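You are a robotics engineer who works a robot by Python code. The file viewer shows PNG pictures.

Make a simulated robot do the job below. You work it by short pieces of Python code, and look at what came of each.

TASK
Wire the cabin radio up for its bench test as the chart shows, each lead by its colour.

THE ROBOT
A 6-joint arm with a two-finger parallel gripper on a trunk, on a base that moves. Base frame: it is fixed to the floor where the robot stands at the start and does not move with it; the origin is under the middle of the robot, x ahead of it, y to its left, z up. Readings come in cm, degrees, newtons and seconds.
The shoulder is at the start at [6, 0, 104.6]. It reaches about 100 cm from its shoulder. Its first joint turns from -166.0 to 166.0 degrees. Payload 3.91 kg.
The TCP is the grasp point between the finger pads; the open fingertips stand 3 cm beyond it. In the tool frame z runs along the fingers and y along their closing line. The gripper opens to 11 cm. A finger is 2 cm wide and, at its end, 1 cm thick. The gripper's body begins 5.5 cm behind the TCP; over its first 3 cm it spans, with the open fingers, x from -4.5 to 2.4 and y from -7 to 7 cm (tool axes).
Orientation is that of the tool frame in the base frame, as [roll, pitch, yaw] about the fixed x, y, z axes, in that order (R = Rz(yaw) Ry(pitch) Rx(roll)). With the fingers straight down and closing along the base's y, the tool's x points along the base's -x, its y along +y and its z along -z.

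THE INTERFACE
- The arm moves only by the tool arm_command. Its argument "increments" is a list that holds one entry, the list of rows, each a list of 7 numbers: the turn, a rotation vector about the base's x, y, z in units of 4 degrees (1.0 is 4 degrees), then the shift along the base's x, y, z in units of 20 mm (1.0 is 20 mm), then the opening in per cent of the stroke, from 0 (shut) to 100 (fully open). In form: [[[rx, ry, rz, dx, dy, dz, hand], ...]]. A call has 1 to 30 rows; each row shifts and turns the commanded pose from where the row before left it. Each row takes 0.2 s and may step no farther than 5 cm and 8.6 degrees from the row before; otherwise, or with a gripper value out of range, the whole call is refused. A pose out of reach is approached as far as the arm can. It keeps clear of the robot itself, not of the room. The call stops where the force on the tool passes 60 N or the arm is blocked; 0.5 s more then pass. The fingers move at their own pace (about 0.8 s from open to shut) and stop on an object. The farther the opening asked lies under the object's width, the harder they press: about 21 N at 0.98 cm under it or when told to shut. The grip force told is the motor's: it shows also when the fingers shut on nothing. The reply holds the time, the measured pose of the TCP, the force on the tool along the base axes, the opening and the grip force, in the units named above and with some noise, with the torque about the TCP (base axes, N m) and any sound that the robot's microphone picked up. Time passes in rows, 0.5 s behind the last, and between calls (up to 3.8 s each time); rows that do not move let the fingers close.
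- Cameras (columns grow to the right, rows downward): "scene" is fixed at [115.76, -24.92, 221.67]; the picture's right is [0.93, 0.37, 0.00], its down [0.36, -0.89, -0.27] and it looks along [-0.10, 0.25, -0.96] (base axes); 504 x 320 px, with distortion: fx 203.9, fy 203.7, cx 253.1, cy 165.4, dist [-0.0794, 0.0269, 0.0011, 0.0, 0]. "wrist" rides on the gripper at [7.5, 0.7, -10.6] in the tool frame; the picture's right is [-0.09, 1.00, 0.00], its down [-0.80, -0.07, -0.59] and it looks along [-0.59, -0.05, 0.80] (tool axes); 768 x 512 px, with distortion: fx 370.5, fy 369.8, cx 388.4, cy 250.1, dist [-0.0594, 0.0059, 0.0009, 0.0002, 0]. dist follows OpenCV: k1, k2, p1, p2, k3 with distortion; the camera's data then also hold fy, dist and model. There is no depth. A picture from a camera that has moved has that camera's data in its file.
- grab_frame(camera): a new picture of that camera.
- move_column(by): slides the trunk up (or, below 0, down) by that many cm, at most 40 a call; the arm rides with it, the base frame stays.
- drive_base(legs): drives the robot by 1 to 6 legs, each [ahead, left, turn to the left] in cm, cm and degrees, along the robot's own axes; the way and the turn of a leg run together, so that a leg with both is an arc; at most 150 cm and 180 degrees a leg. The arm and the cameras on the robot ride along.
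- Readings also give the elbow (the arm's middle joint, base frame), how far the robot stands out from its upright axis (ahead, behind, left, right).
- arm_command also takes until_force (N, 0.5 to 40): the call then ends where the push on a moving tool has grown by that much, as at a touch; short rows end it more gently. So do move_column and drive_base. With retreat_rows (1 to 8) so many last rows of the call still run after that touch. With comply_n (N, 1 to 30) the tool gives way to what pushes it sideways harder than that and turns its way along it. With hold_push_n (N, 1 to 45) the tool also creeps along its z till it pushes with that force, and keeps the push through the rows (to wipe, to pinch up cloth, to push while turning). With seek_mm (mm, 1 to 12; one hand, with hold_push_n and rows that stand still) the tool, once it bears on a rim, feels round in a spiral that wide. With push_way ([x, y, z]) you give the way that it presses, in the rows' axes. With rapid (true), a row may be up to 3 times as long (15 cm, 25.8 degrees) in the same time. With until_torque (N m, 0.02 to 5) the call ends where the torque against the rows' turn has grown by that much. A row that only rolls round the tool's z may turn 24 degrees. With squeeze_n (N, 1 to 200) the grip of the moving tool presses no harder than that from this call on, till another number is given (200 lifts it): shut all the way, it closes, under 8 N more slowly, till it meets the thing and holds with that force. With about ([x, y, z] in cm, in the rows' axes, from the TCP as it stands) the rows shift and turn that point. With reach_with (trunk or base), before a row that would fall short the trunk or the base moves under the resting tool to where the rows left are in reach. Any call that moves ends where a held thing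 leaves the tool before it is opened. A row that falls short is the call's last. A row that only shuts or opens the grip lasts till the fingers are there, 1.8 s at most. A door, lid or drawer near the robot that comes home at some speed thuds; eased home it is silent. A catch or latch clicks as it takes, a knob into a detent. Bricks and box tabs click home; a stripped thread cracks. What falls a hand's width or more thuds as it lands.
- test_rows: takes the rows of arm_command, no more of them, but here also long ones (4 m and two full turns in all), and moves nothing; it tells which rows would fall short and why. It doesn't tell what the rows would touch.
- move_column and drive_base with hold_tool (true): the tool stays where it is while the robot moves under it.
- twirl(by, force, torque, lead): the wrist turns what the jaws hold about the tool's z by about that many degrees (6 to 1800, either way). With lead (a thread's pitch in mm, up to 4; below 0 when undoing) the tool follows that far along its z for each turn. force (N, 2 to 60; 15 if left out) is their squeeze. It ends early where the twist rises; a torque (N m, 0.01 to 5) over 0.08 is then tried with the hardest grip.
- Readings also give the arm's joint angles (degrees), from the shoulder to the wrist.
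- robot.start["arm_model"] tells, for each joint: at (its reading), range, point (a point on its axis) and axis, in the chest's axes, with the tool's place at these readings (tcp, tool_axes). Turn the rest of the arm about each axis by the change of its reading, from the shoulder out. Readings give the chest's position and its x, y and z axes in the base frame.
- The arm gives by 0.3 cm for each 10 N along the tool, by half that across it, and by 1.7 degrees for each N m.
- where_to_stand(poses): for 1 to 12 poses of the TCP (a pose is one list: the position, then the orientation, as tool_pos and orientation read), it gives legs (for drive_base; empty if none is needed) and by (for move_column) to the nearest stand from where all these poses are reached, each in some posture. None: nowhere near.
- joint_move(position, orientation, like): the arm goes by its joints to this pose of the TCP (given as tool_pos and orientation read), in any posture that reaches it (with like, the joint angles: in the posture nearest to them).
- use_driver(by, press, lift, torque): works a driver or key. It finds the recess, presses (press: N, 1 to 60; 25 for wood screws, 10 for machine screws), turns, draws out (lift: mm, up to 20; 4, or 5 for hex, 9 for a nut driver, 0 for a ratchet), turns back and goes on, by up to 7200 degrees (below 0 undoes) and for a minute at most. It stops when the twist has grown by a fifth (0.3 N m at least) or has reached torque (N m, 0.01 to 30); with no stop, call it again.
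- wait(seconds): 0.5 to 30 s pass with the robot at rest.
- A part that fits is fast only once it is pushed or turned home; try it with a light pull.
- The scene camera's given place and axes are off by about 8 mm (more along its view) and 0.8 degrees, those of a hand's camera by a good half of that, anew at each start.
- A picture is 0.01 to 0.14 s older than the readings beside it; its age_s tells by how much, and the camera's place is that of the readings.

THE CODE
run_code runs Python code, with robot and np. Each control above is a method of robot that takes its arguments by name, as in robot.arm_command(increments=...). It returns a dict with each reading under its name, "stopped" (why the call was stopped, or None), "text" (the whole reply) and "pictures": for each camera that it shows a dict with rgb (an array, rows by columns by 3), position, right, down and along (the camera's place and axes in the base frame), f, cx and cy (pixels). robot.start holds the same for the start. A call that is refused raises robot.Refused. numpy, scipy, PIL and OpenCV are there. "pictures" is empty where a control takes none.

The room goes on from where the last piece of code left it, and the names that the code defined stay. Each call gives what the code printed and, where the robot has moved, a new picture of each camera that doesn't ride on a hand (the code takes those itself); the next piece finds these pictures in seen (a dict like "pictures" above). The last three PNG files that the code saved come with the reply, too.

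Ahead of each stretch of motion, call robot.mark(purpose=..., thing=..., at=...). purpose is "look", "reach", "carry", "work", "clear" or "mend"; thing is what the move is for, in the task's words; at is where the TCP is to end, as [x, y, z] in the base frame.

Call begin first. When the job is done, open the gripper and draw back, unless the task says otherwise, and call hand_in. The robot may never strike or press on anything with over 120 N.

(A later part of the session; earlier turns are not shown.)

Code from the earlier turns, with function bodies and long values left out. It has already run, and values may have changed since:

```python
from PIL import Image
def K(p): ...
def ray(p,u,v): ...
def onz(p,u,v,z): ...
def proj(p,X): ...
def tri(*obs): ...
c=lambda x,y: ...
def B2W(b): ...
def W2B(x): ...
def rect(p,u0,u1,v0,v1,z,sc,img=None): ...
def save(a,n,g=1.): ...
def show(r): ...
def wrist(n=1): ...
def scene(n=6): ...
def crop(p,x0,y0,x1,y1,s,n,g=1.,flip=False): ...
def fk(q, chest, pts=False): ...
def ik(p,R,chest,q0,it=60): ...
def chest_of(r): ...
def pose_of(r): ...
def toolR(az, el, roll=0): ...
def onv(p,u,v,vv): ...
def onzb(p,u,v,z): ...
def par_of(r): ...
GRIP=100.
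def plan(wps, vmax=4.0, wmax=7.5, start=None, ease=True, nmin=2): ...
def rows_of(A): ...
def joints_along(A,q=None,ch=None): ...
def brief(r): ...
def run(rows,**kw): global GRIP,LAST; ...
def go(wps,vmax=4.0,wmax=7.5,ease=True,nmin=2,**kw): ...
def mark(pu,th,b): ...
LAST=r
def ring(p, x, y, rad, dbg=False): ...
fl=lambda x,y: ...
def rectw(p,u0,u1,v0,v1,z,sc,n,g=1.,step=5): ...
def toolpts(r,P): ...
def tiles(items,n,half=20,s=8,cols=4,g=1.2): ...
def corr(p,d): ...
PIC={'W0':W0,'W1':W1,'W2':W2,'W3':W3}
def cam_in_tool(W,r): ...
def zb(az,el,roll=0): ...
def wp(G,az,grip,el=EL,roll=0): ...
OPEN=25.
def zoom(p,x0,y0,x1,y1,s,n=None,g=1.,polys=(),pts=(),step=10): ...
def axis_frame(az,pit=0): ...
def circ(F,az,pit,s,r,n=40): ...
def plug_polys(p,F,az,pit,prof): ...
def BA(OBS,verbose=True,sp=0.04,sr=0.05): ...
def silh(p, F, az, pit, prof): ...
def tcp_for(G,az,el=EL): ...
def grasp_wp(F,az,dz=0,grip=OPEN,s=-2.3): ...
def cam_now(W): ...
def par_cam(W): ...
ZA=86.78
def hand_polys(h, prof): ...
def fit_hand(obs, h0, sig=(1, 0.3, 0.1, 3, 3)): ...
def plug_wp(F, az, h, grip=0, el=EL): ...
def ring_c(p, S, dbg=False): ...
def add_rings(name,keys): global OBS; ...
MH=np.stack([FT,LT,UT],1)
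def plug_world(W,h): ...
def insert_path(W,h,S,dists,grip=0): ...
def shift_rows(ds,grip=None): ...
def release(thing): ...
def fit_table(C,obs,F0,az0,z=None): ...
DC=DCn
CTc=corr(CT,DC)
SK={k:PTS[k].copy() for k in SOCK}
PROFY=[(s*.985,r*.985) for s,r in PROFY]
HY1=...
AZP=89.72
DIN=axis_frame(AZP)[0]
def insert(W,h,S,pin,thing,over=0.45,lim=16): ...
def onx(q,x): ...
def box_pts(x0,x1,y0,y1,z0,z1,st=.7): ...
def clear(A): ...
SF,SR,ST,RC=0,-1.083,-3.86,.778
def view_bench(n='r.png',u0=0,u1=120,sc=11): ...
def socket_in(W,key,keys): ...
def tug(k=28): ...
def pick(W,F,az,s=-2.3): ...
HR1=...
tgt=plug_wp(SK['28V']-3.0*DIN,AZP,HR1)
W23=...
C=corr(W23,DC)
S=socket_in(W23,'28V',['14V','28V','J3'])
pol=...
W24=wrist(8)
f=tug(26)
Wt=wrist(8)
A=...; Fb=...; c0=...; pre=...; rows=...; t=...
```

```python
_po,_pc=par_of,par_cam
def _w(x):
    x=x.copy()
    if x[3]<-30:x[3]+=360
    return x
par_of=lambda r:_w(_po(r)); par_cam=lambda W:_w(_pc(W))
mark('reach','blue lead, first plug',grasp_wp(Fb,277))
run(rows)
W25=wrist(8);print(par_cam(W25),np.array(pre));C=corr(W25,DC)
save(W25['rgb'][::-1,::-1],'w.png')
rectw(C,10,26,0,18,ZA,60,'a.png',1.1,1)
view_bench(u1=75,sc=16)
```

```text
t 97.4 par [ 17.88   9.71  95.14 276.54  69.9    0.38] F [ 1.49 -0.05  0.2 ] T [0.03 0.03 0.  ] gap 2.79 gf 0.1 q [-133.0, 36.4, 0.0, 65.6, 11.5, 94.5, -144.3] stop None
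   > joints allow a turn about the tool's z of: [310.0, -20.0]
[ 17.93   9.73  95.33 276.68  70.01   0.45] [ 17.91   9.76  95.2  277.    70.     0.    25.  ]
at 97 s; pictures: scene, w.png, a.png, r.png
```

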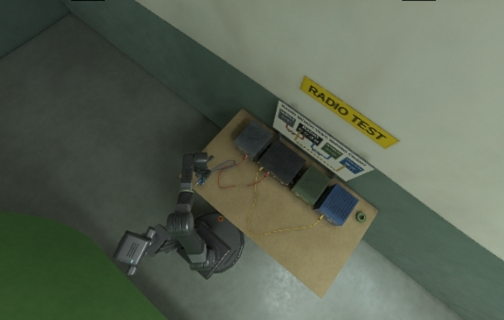

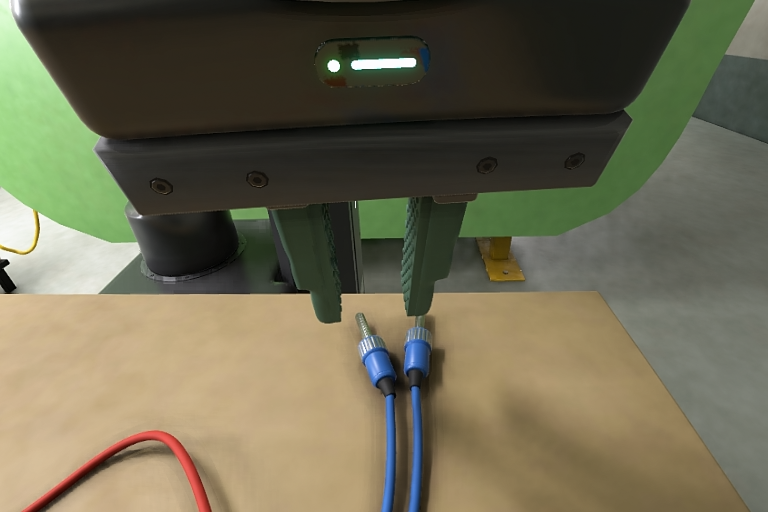

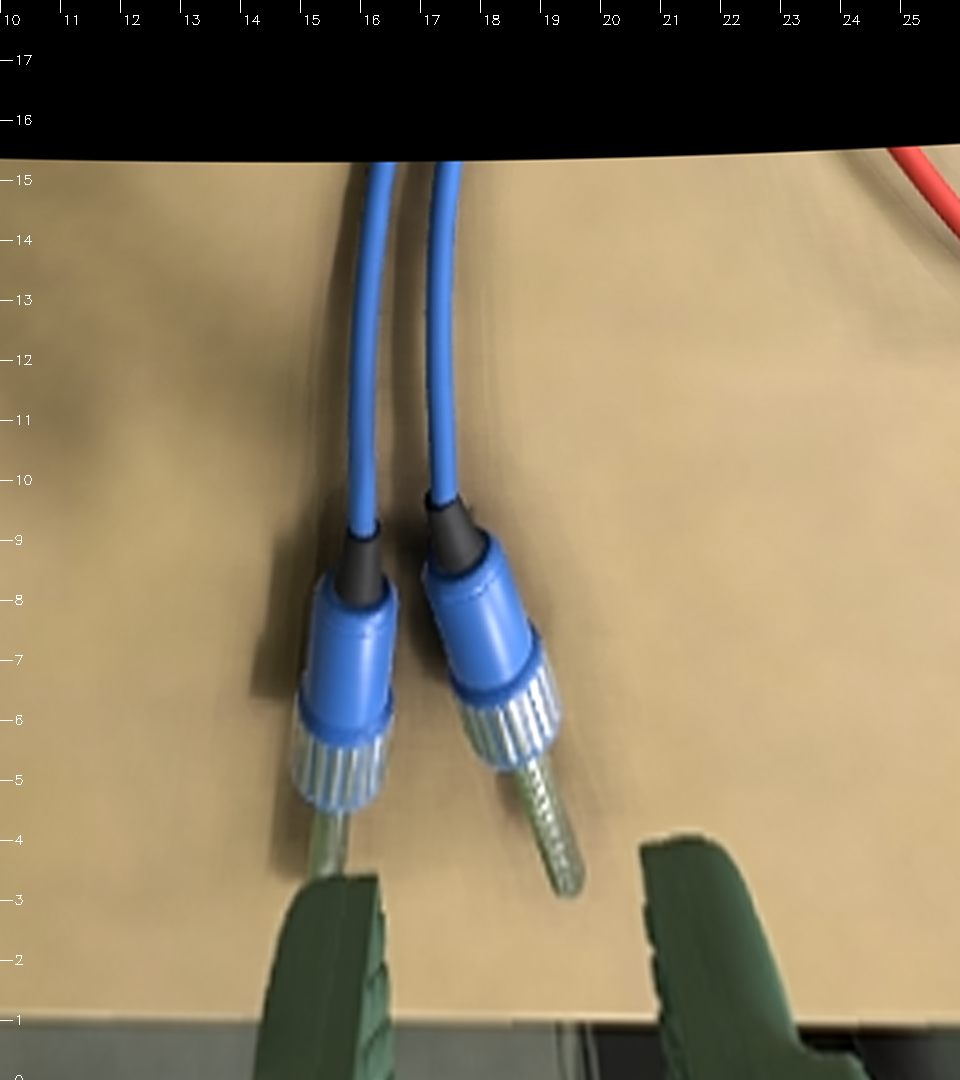

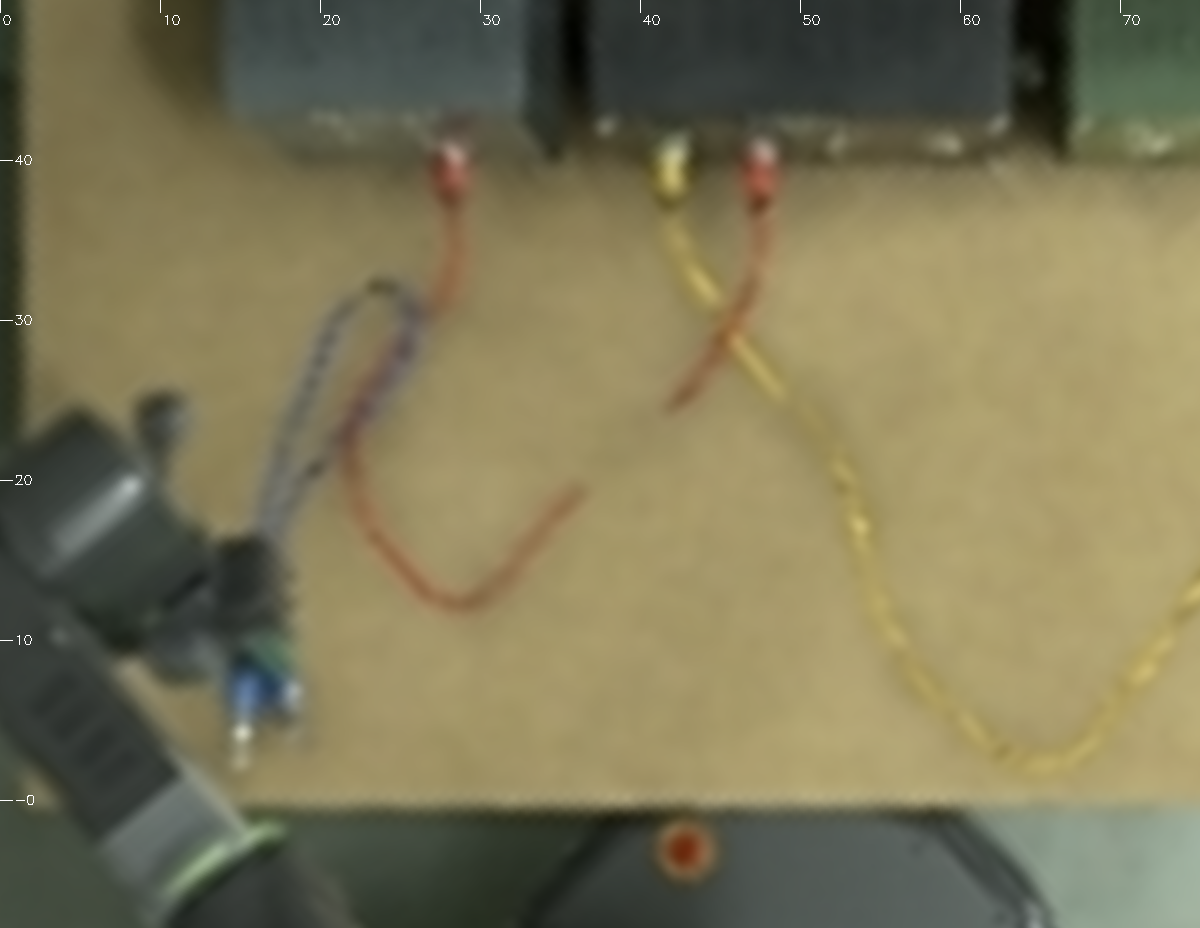

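```python
PROFB=[(2.7,.27)]+PROFY[1:]
zoom(C,320,95,430,210,10,'a.png',1.1,plug_polys(C,[18.6,6.0,ZA],288,0,PROFB)+plug_polys(C,[15.65,5.4,ZA],264,0,PROFB))
zoom(C,320,95,430,210,10,'b.png',1.1)
```

```text
at 97 s; pictures: a.png, b.png
```

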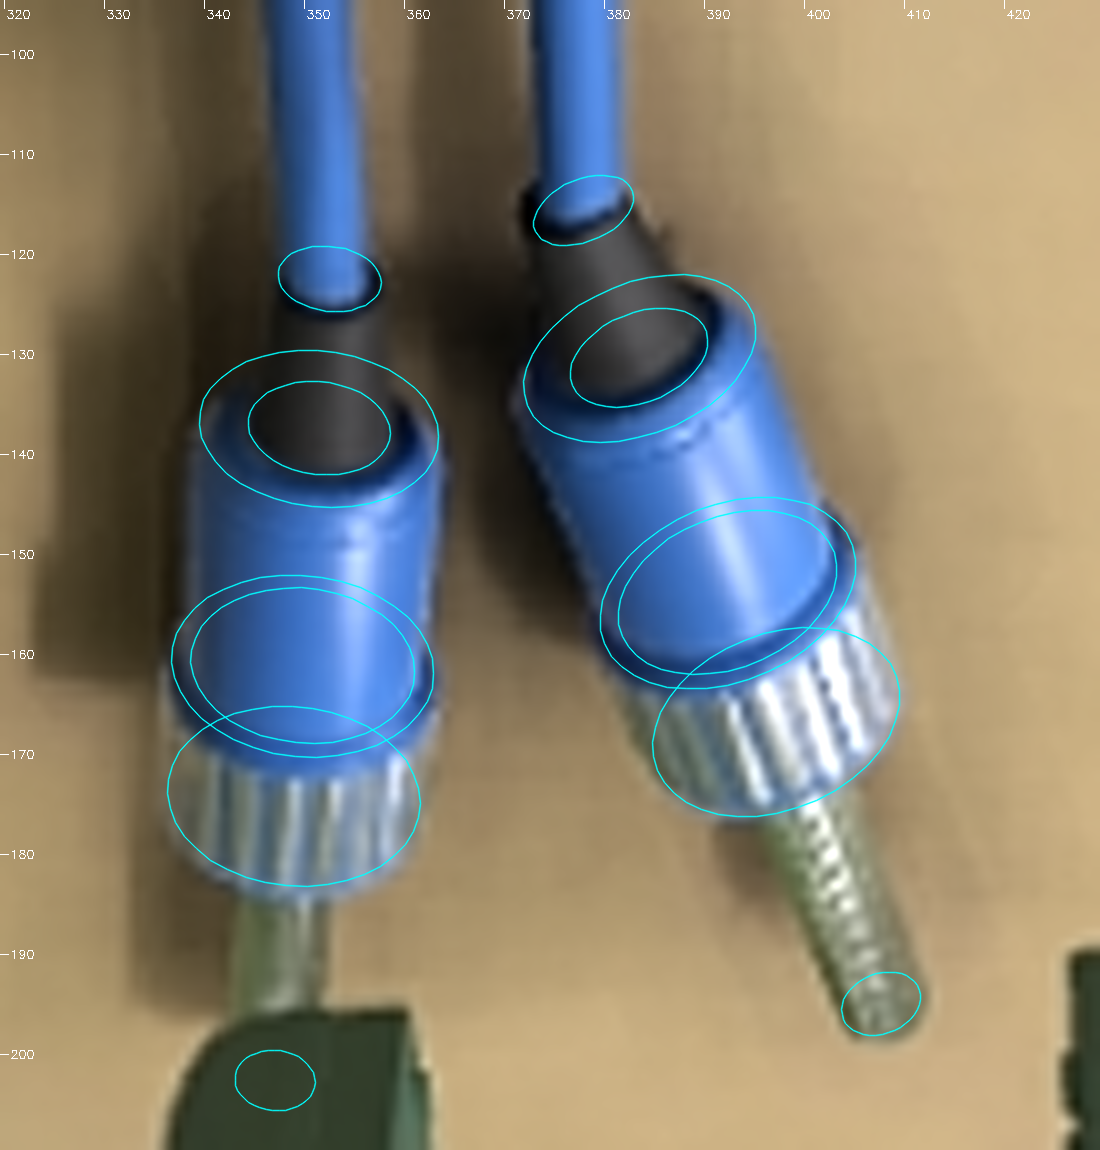

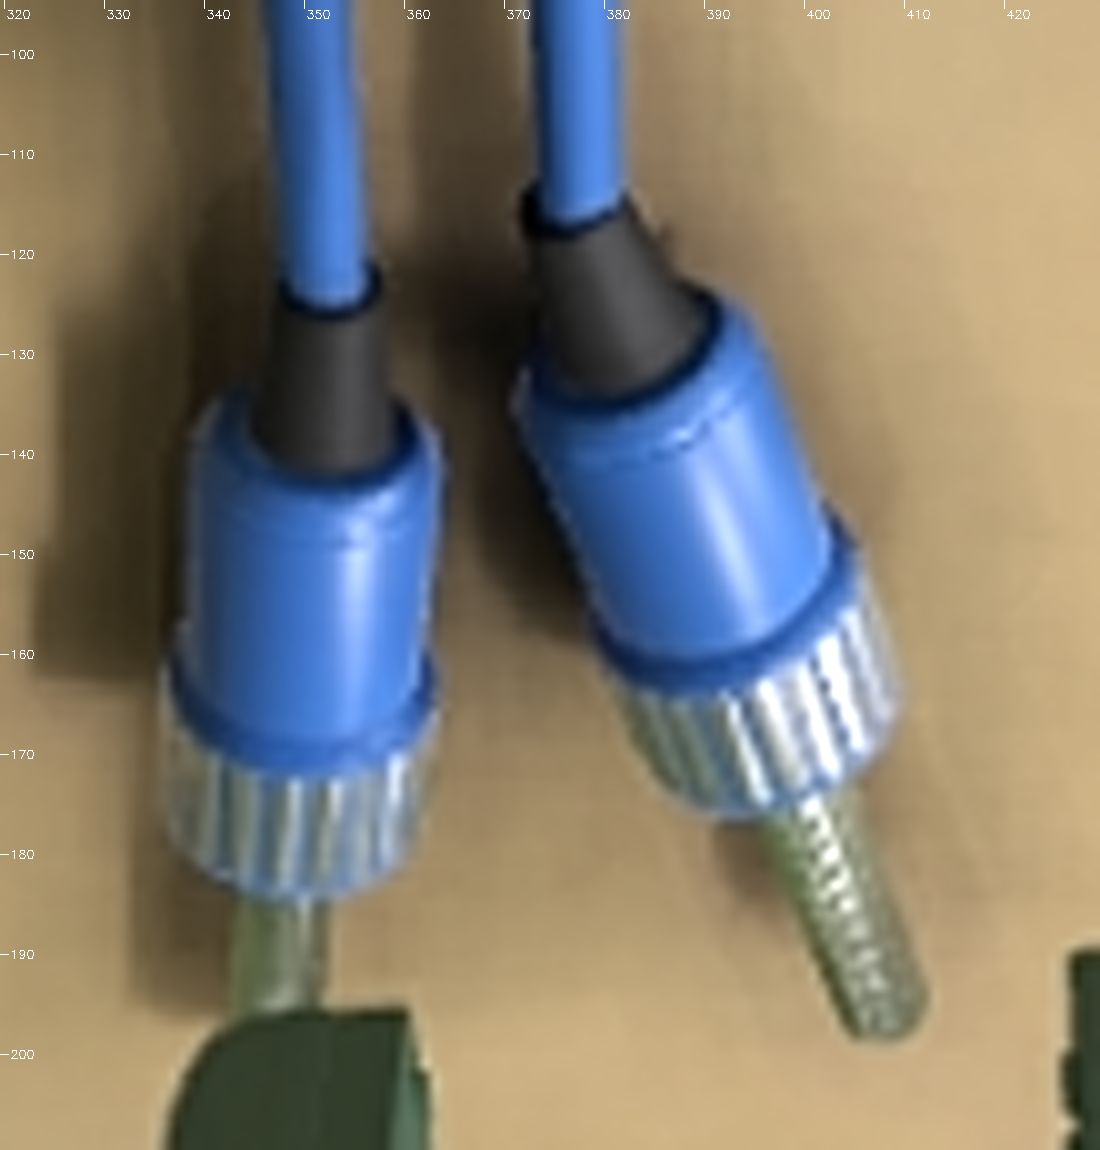

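```python
Fb2,azb2=fit_table(C,[(SF,RC,[(394,176.6),(386,173),(407,169.5)]),(SR,RC,[(389,163.8),(379,157),(405,150)]),(ST,0,[(377.3,114.5)]),(2.7,0,[(407.7,195)])],[18.6,6],288,z=ZA+.15)
Fb1,azb1=fit_table(C,[(SF,RC,[(350,184.5),(339,180),(360,180)]),(SR,RC,[(350,171.8),(336,162),(363.3,163)]),(ST,0,[(352.6,123)])],[15.6,5.4],264,z=ZA+.15)
Fb2[2]=Fb1[2]=ZA
OP2=21.
cur=np.r_[par_cam(W25),GRIP];cur[2]-=.12
g=grasp_wp(Fb2,azb2,.22,OP2,s=1.45)
A=plan([grasp_wp(Fb2,azb2,2.6,OP2,s=1.3),g],vmax=1.0,wmax=4,start=cur);print(len(A),joints_along(A)[-1])
run(rows_of(A),until_force=3)
W26=wrist(8);print(par_cam(W26),np.array(g));C=corr(W26,DC)
zoom(C,310,120,450,260,8,'a.png',1.1,plug_polys(C,Fb2,azb2,0,PROFB)+plug_polys(C,Fb1,azb1,0,PROFB))
```

```text
table fit [ 18.57   6.15 288.11] cost 1.6
table fit [ 15.65   5.46 263.95] cost 1.8
11 [-136.56   36.22   76.49    9.48   85.04 -153.8     0.  ]
t 101.0 par [ 18.64   5.6   89.37 287.9   69.8   -0.  ] F [ 0.12 -0.7  -0.7 ] T [ 0.   -0.04 -0.01] gap 2.35 gf 0.1 q [-136.6, 36.2, 0.0, 76.5, 9.6, 85.2, -153.7] stop None
   > joints allow a turn about the tool's z of: [320.0, -10.0]
[ 18.7    5.7   89.48 288.09  69.85  -0.06] [ 18.75   5.61  89.42 288.11  70.     0.    21.  ]
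at 101 s; pictures: scene, a.png
```

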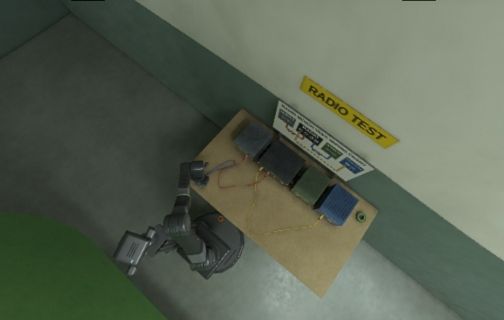

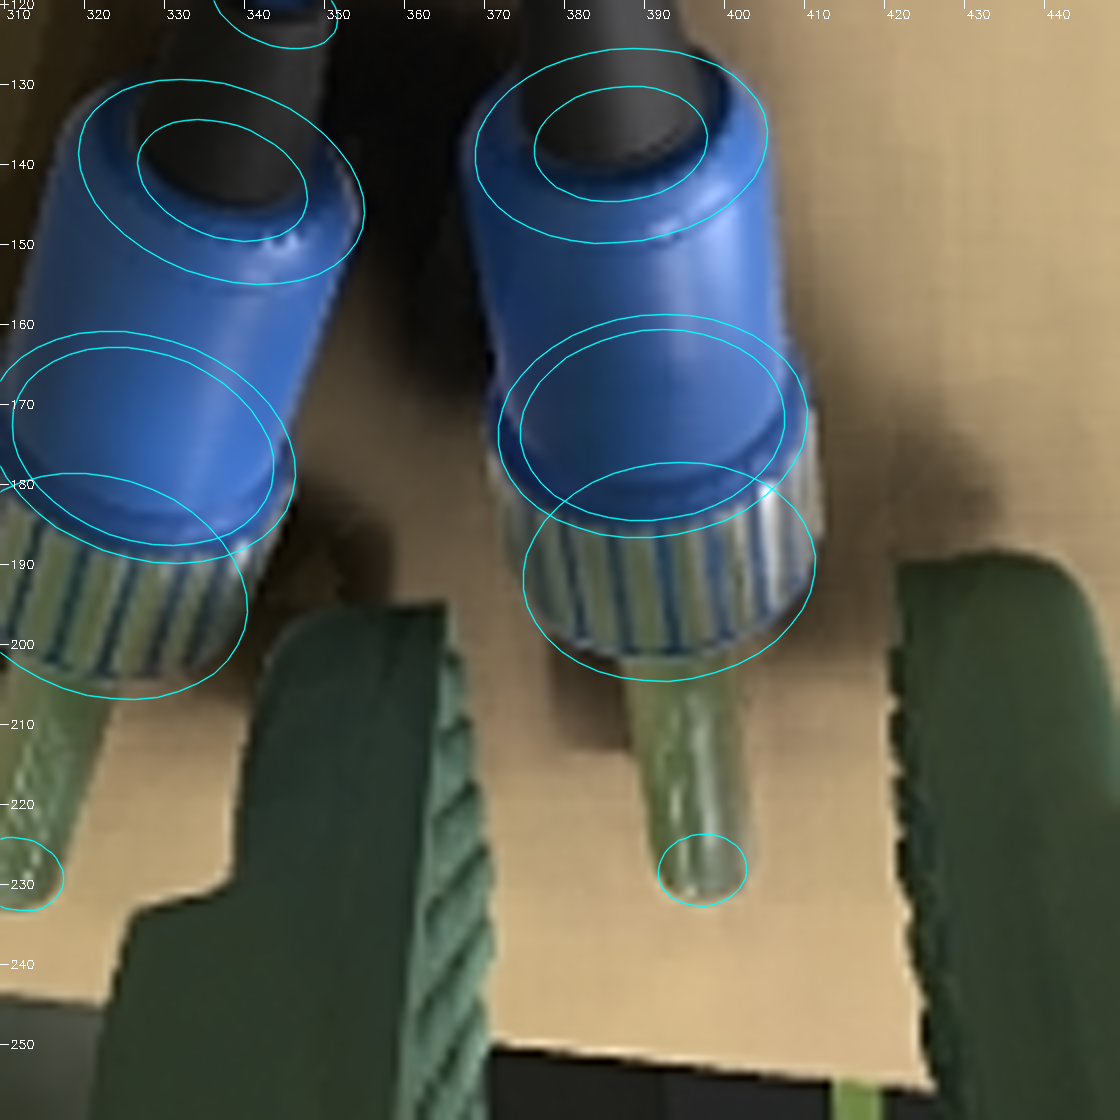

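```python
Fb2,_=fit_table(C,[(SF,RC,[(391,201.7),(379,198),(405,197.5)]),(SR,RC,[(390,184.5),(370.3,172),(411,168)]),(2.7,0,[(397,228)])],Fb2,azb2)
f_,l_,_=axis_frame(azb2)
Pnow=par_cam(W26);g=np.array(grasp_wp(Fb2,azb2,0,OP2,s=-1.9));d=g[:3]-Pnow[:3];print(d@f_,d@l_,d[2])
d[2]=0
w=np.array([.5,1,1,1,1,1,1,.6]);run(shift_rows([d*k/w.sum() for k in w]),until_force=5)
W27=wrist(8);print(par_cam(W27));C=corr(W27,DC)
zoom(C,290,140,450,300,7,'a.png',1.3,plug_polys(C,Fb2,azb2,0,PROFB))
```

```text
table fit [ 18.52   6.28 288.03] cost 10.0
-3.3880444373999046 0.00982429356902234 -0.2863114932592623
t 103.1 par [ 17.67   8.83  89.53 287.87  69.9   -0.09] F [ 0.66 -0.42 -0.1 ] T [-0.02 -0.03  0.  ] gap 2.34 gf 0.1 q [-134.9, 39.7, 0.0, 70.4, 9.0, 87.9, -154.9] stop None
   > joints allow a turn about the tool's z of: [320.0, -10.0]
[ 17.75   8.98  89.38 288.1   69.94  -0.03]
at 103 s; pictures: scene, a.png
```

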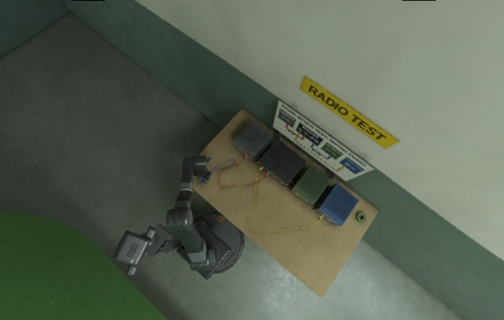

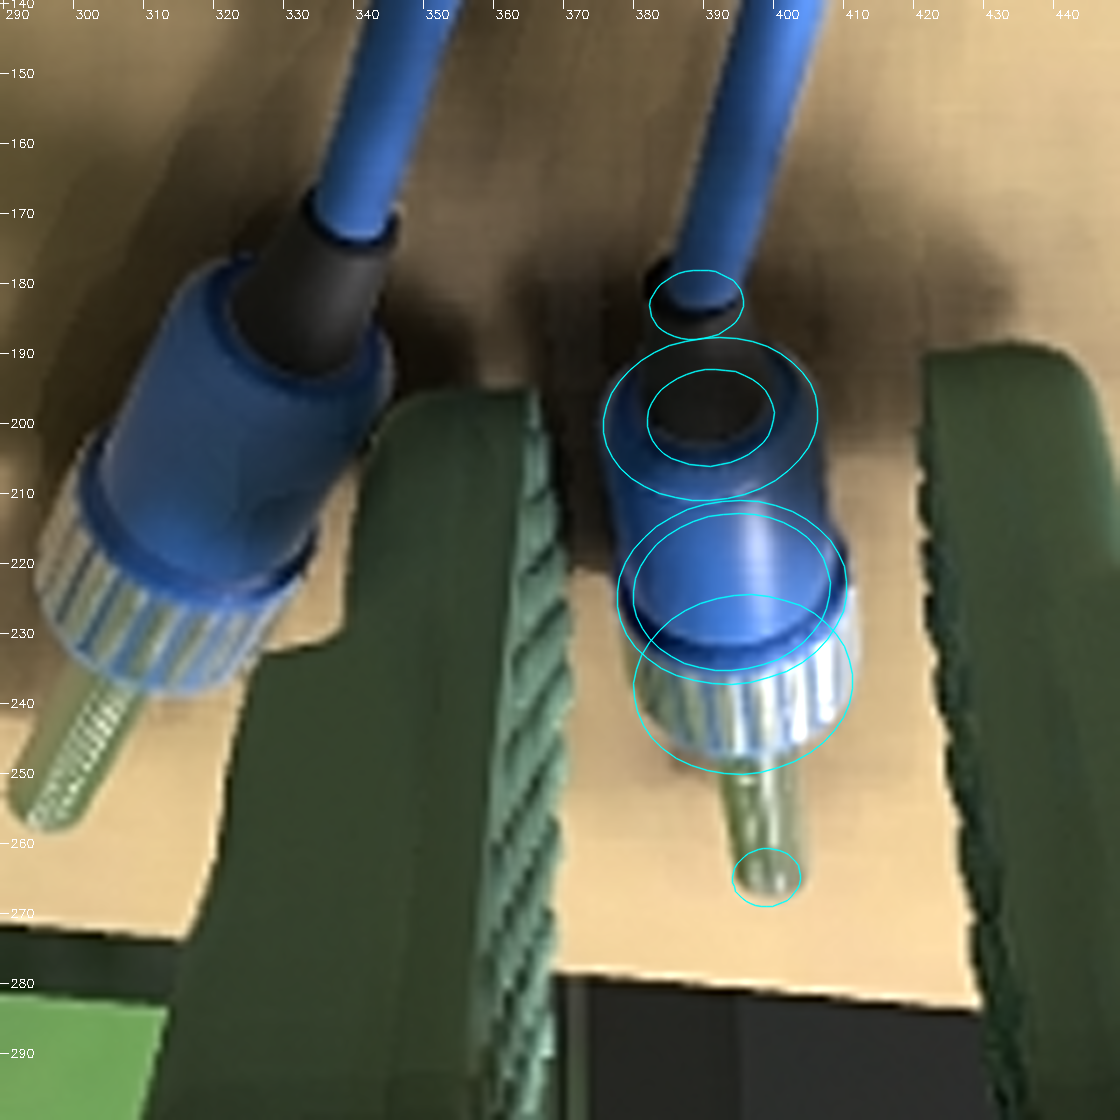

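```python
run(shift_rows([[0,0,-.12],[0,0,-.1],[0,0,-.08],[0,0,-.07]])+[[0,0,0,0,0,.02,0]],until_force=2.5,retreat_rows=1)
W28=wrist(8);print(par_cam(W28))
zoom(W28,340,160,450,290,9,'a.png',1.5,hand_polys(HY1,PROFB))
```

```text
t 104.8 par [ 17.69   8.78  89.04 288.03  70.1   -0.19] F [0.92 0.08 0.7 ] T [ 0.02 -0.02  0.02] gap 1.49 gf 21.0 q [-134.9, 39.7, 0.0, 70.9, 9.0, 87.0, -155.0] stop None
   > joints allow a turn about the tool's z of: [320.0, -10.0]
[ 17.81   8.84  89.17 288.1   70.34  -0.29]
at 105 s; pictures: scene, a.png
```

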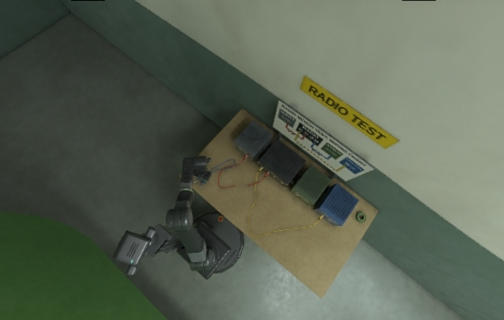

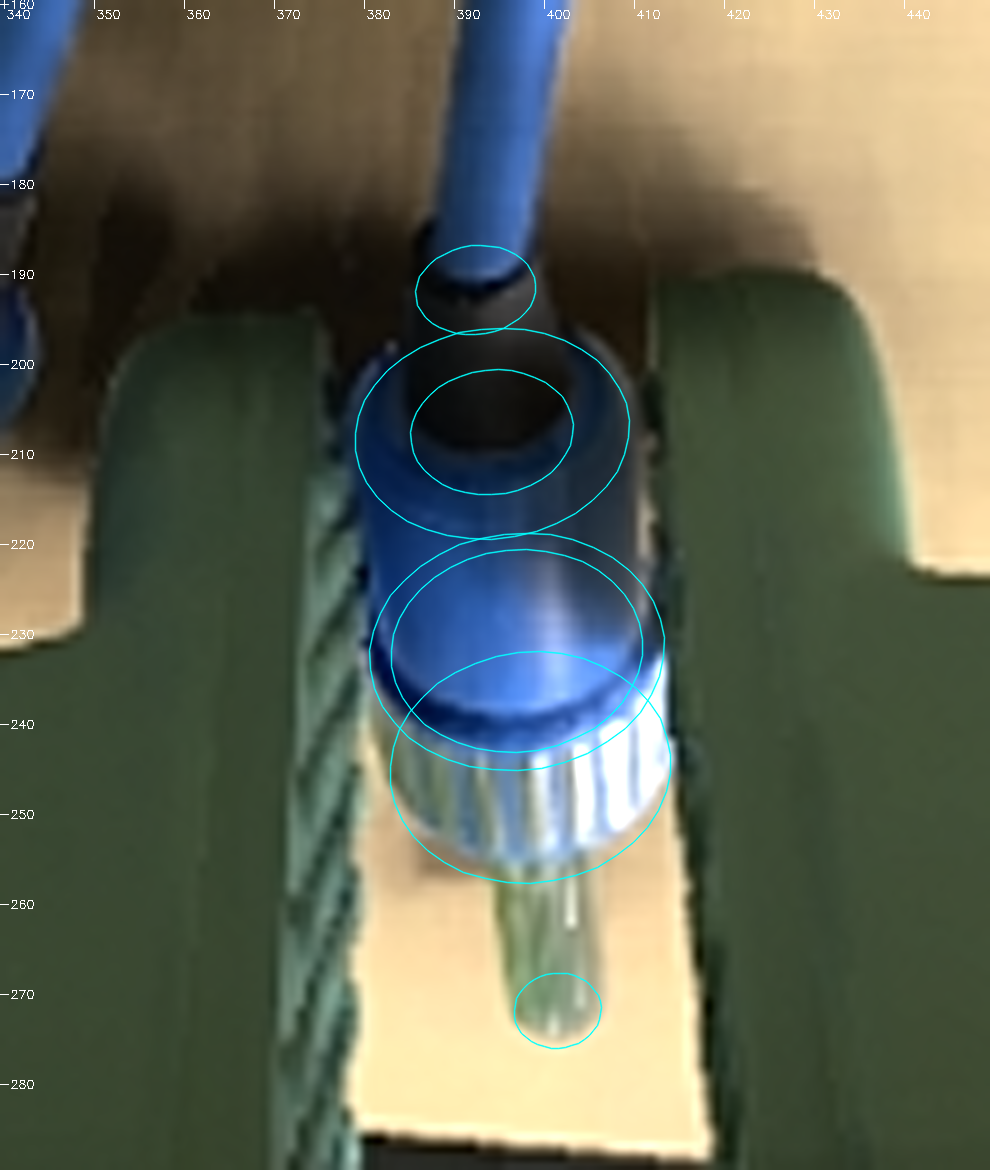

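```python
HB2=fit_hand([(SF,RC,[(397.5,255.6),(388,252.5),(408,252)]),(SR,RC,[(396,242.3),(381,232.5),(412.3,231.5)]),(ST,0,[(392.5,186.8)]),(2.8,0,[(401,271)])],np.array([2.8,0,-2.3,0,0]),(.2,.3,.06,1.5,1))
tgt=plug_wp(SK['J4']-5.0*DIN,AZP,HB2)
c0=par_of(LAST)
A=plan([[18.3,10,95,284,70,0,0],[22,14,104,235,70,0,0],[29,17,107,150,70,0,0],[39,20,105.5,98,70,0,0]],vmax=3.0,wmax=8.0);print(len(A),clear(A).min())
rows=rows_of(A);t=robot.test_rows(increments=[rows])['text'];print(t)
if 'every row' in t:
    mark('carry','blue lead to RADIO J4',tgt)
    run(rows)
    W29=wrist(8);save(W29['rgb'][::-1,::-1],'w.png')
    view_bench(u1=75,sc=16)
```

```text
hand [ 2.79  0.   -2.29 -0.38  0.85] cost 2.1
29 15.140256373290496
every row is in reach
t 110.9 par [ 38.98  20.04 105.61  98.26  70.2   -0.38] F [0.2  0.69 0.7 ] T [ 0.02 -0.02  0.02] gap 1.47 gf 21.0 q [-112.6, 15.8, 0.0, 80.7, -5.6, 64.4, 15.9] stop None
   > joints allow a turn about the tool's z of: [150.0, -180.0]
at 111 s; pictures: scene, w.png, r.png
```

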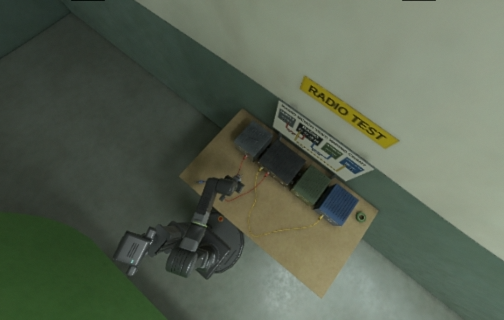

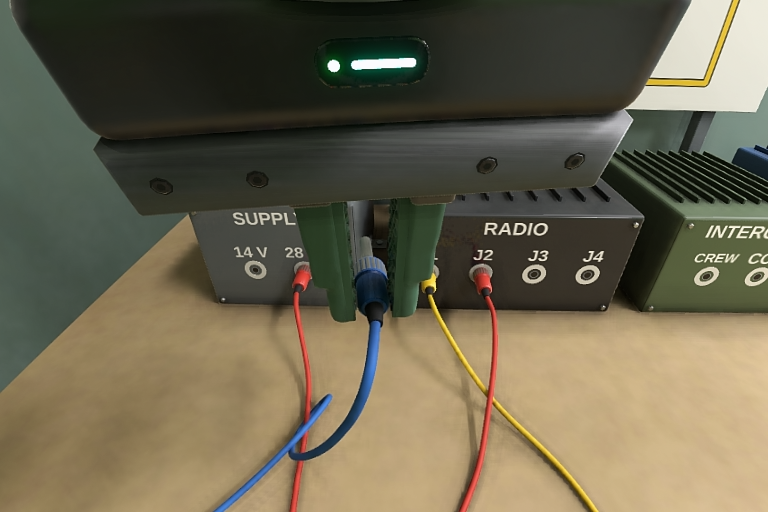

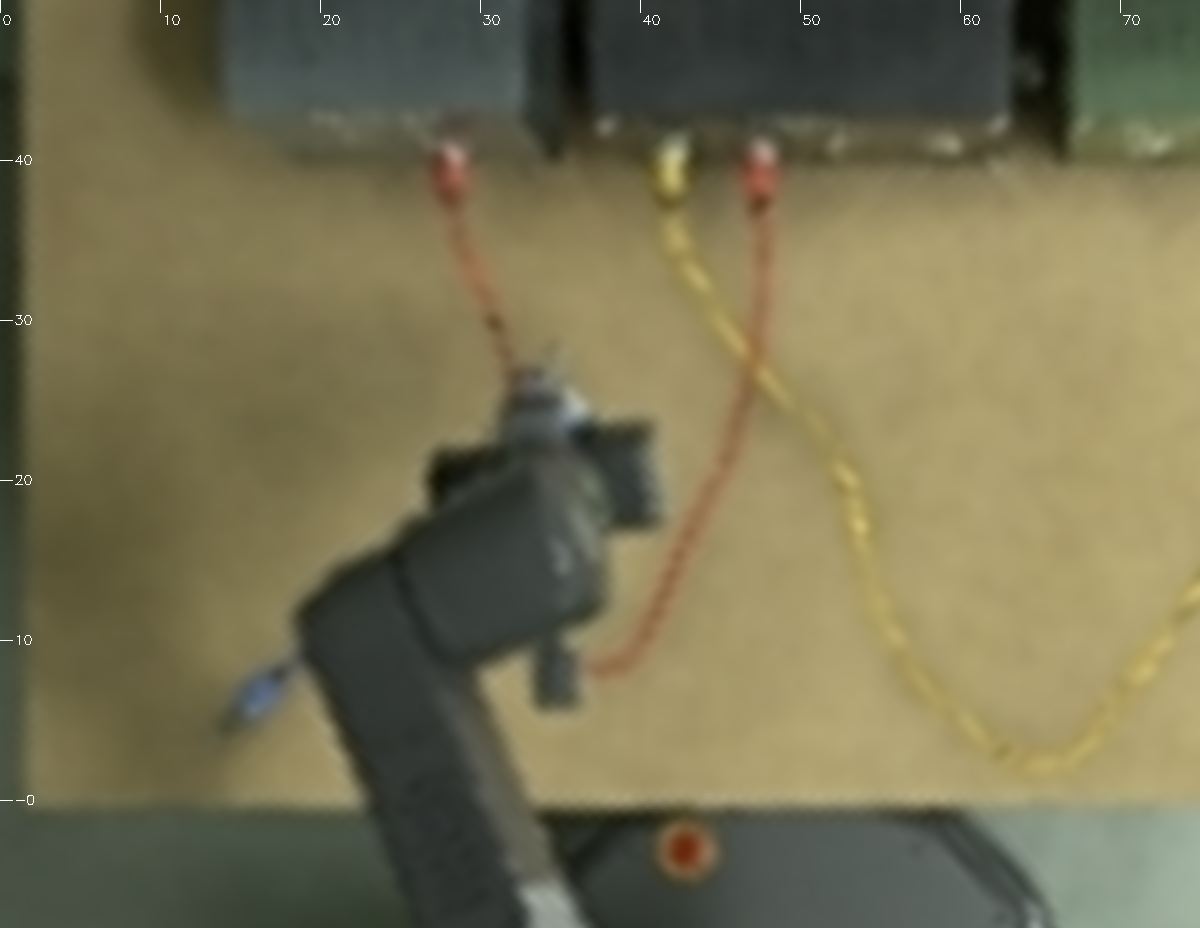

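```python
HB2[3:]=[-.2,.6]
tgt=plug_wp(SK['J4']-5.0*DIN,AZP,HB2)
A=plan([[48,22.5,102.5,93,70.3,0,0],[57.5,27.5,96.5,90,70.6,0,0],tgt],vmax=2.8,wmax=7);print(len(A),clear(A).min())
run(rows_of(A))
W30=wrist(8);print(par_cam(W30),np.array(tgt));PIC['W30']=W30
save(W30['rgb'][::-1,::-1],'w.png')
zoom(W30,340,170,450,320,8,'a.png',1.3,hand_polys(HB2,PROFB))
print(plug_world(W30,HB2))
view_bench(u1=75,sc=16)
```

```text
14 5.642347579333609
t 114.0 par [59.34 31.92 93.53 90.   70.5   0.28] F [-0.51 -0.06  0.5 ] T [-0.02 -0.01 -0.01] gap 1.47 gf 20.7 q [-87.0, 35.4, 0.0, 72.1, 1.6, 52.9, -3.6] stop None
   > joints allow a turn about the tool's z of: [170.0, -170.0]
[59.38 31.83 93.34 89.96 70.55  0.26] [59.28 31.89 93.4  89.92 70.6   0.    0.  ]
(array([59.37, 34.6 , 91.03]), np.float64(89.76138515984125), np.float64(0.0468363413577505))
at 114 s; pictures: scene, w.png, a.png, r.png
```

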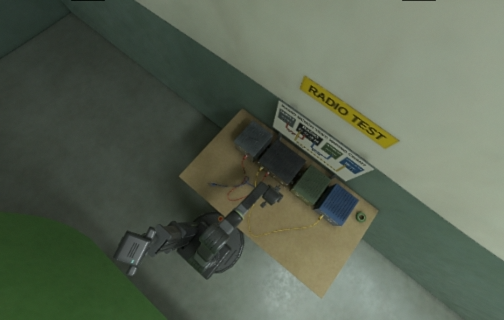

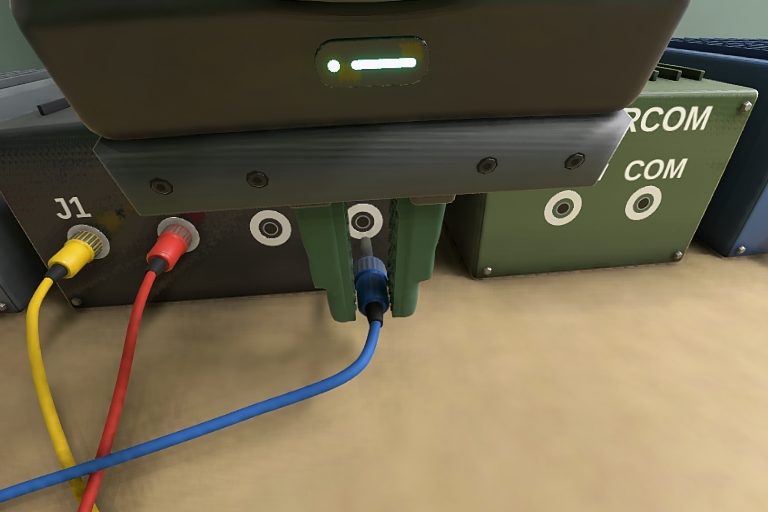

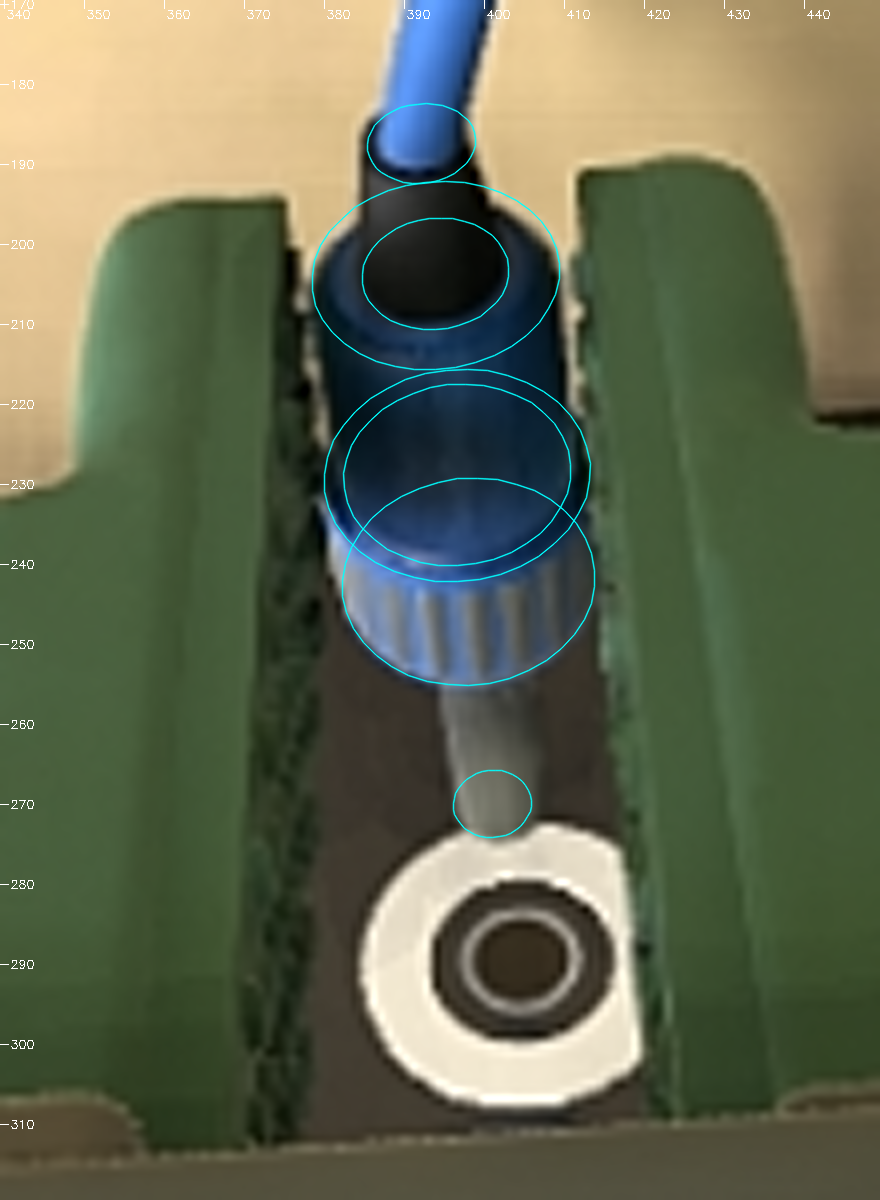

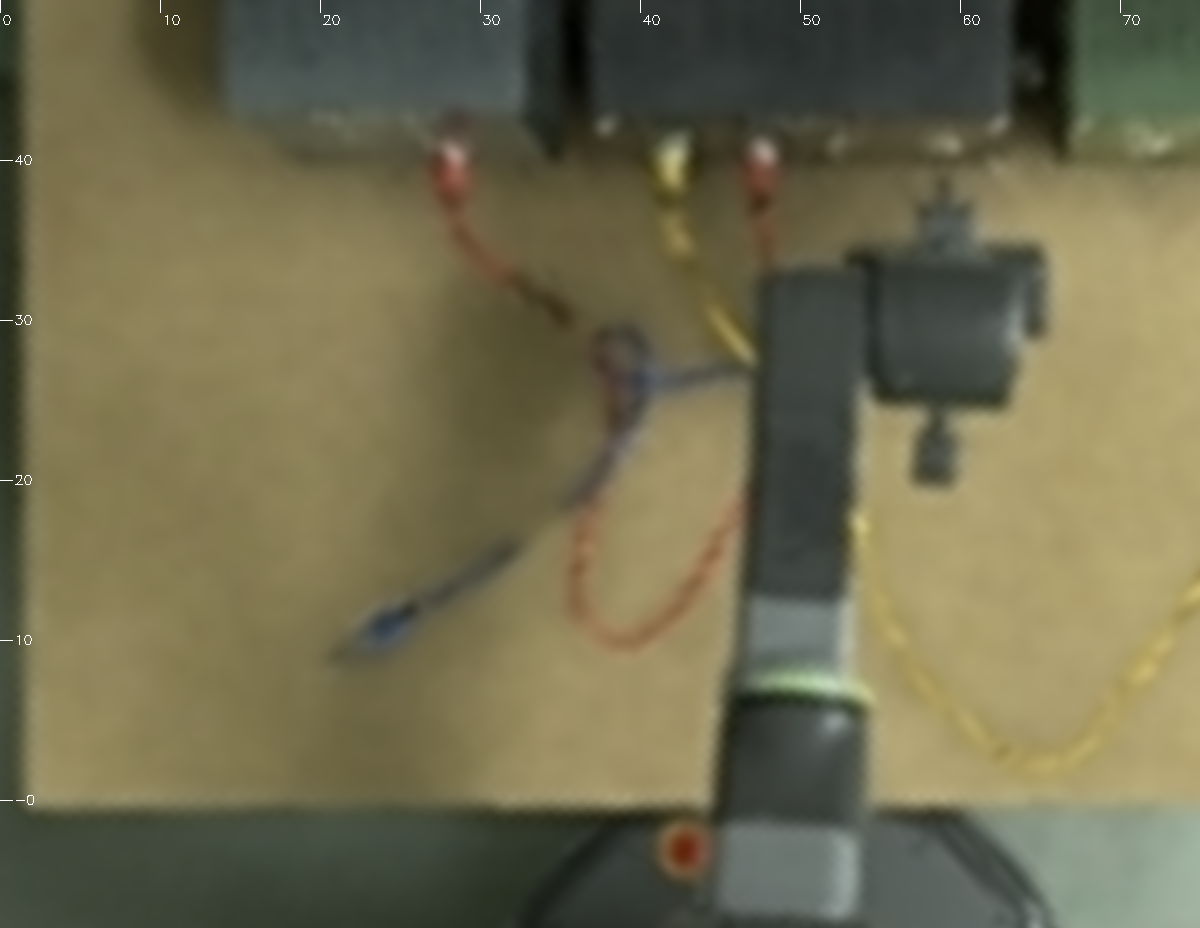

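```python
S=socket_in(W30,'J4',['J3','J4','CREW','COM'])
def insert_long(W,h,S,thing):
    F,az,pit=plug_world(W,h);S=np.array(S,float)
    dirp=axis_frame(az,pit)[0]
    off=(dirp*2.8-DIN*(dirp@DIN)*2.8)   # the pin's tip relative to the collar, across the axis
    ds=[4.1,3.5,3.15,2.95,2.75,2.55,2.3,1.95,1.55,1.15,.85]
    P=np.array([F]+[S-d*DIN-off*np.clip((d-.0)/2.8,0,1) for d in ds])
    mark('work',thing,plug_wp(S,AZP,h))
    return run(shift_rows(np.diff(P,axis=0)),until_force=6)
r=insert_long(W30,HB2,S,'blue lead into RADIO J4')
W31=wrist(8);print(par_cam(W31),plug_world(W31,HB2))
zoom(W31,340,170,450,320,6,'a.png',1.3,hand_polys(HB2,PROFB[1:2]))
```

```text
scale 1.0070 [59.3  39.65 91.02] [59.3  39.51 91.09]
t 116.4 par [59.23 33.96 93.48 89.9  70.3   0.28] F [ 1.33 -1.89  1.4 ] T [ 0.08 -0.04 -0.02] gap 1.47 gf 21.2 q [-87.3, 37.7, 0.0, 68.2, 1.4, 54.4, -3.2] stop stopped in row 7: the force on the tool changed by as much as was asked; the commanded pose now lies on the row's line, as far along as the tool got
   > joints allow a turn about the tool's z of: [170.0, -170.0]
   > stopped in row 7: the force on the tool changed by as much as was asked; the commanded pose now lies on the row's line, as far along as the tool got
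[59.36 33.8  93.43 89.95 70.39  0.38] (array([59.35, 36.58, 91.12]), np.float64(89.74392015034955), np.float64(0.21144995355700688))
at 116 s; pictures: scene, a.png
```

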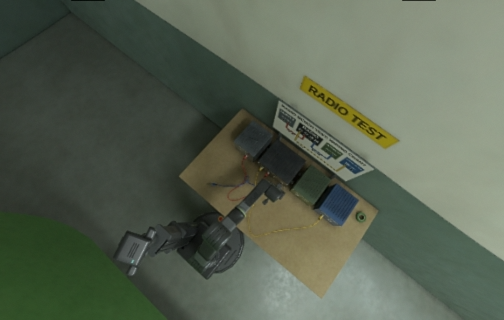

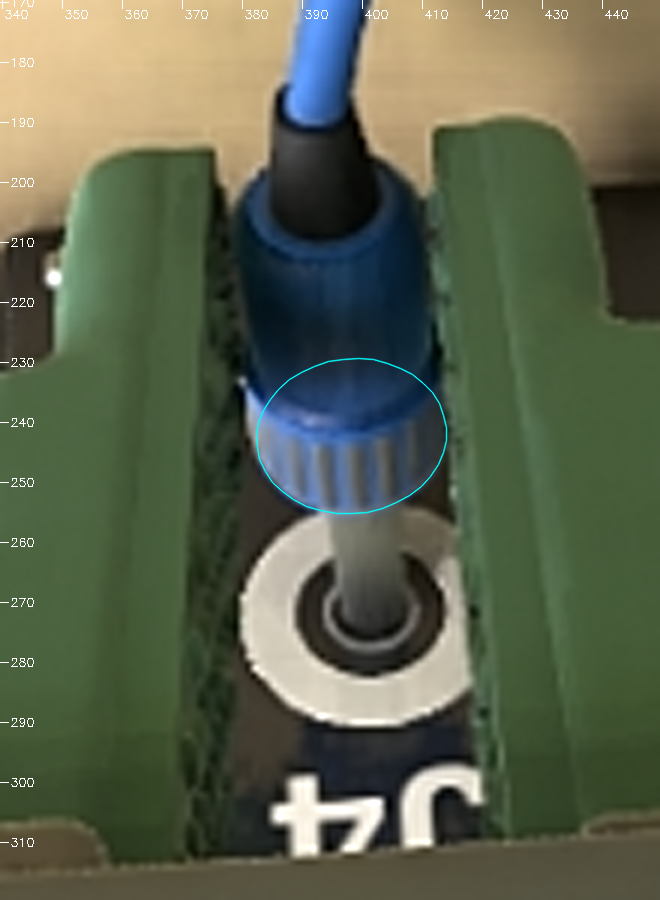

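```python
W31=wrist(16);C=corr(W31,DC)
uv,Sx,rr,e=ring_c(C,SK['J4']);print(uv,Sx,rr,e)
Sx=socket_in(W31,'J4',['J3','J4','CREW','COM'])
a=zoom(W31,382,250,422,292,16,None,1.8,step=5);b=zoom(W30,382,250,422,292,16,None,1.8,step=5)
Image.fromarray(np.hstack([a,b])).save('a.png')
print(proj(C,B2W(Sx)),proj(CTc,circ(HB2[:3],HB2[3],HB2[4],2.9,1e-6,2)@MH.T)[0])
```

```text
[401.24 271.34] [59.36 39.65 91.  ] [0.7  1.22] 0.008008622781230872
scale 1.0115 [59.36 39.65 91.  ] [59.36 39.45 91.12]
[[401.24 271.34]] [401.24 271.8 ]
at 116 s; pictures: a.png
```

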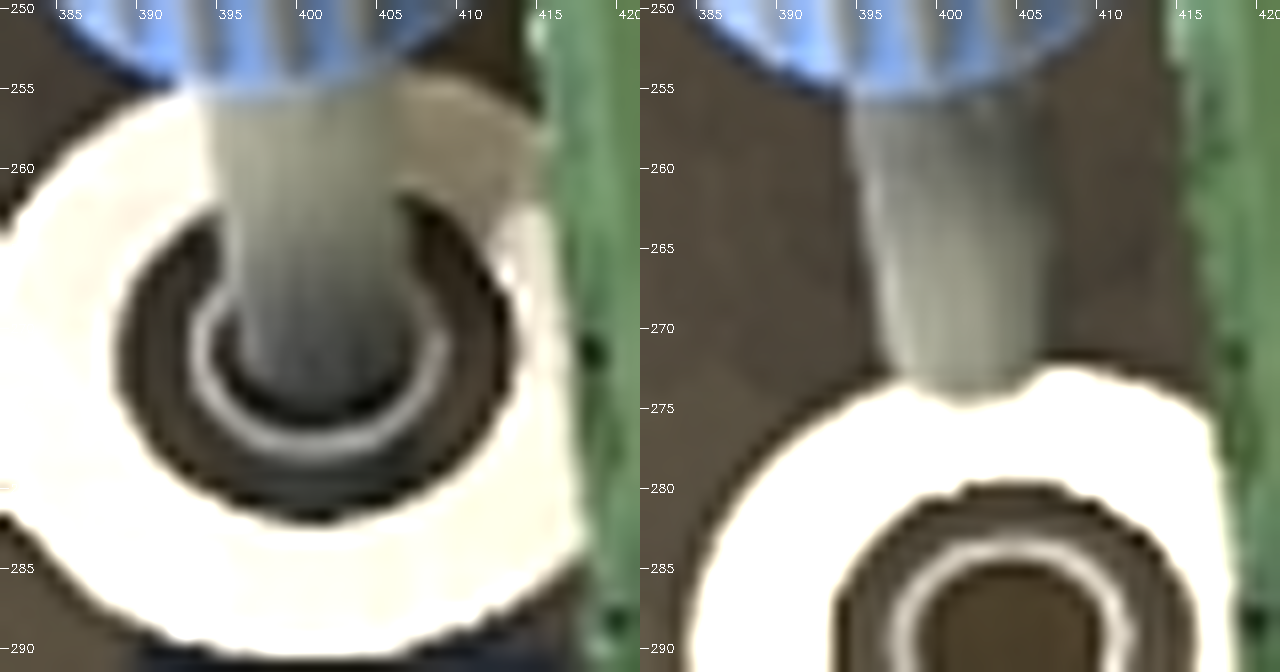

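```python
r=run(shift_rows([np.array([.03,0,.09])-.03*DIN]+[DIN*d for d in (.1,.15,.2,.25,.35,.4,.4,.3)]),until_force=7)
W32=wrist(8);print(par_cam(W32),plug_world(W32,HB2))
zoom(W32,340,170,450,320,6,'a.png',1.3,hand_polys(HB2,PROFB[1:2]))
```

```text
t 118.9 par [59.28 35.73 93.68 90.03 71.    0.38] F [-0.15 -1.52 -0.1 ] T [ 0.01 -0.03  0.  ] gap 1.47 gf 21.4 q [-87.2, 39.9, 0.0, 64.1, 1.5, 56.9, -3.3] stop stopped in row 9: the force on the tool changed by as much as was asked; the commanded pose now lies on the row's line, as far along as the tool got
   > joints allow a turn about the tool's z of: [170.0, -170.0]
   > stopped in row 9: the force on the tool changed by as much as was asked; the commanded pose now lies on the row's line, as far along as the tool got
[59.39 35.5  93.49 90.11 71.11  0.35] (array([59.37, 38.25, 91.15]), np.float64(89.91294615756654), np.float64(-0.5073115816200046))
at 119 s; pictures: scene, a.png
```

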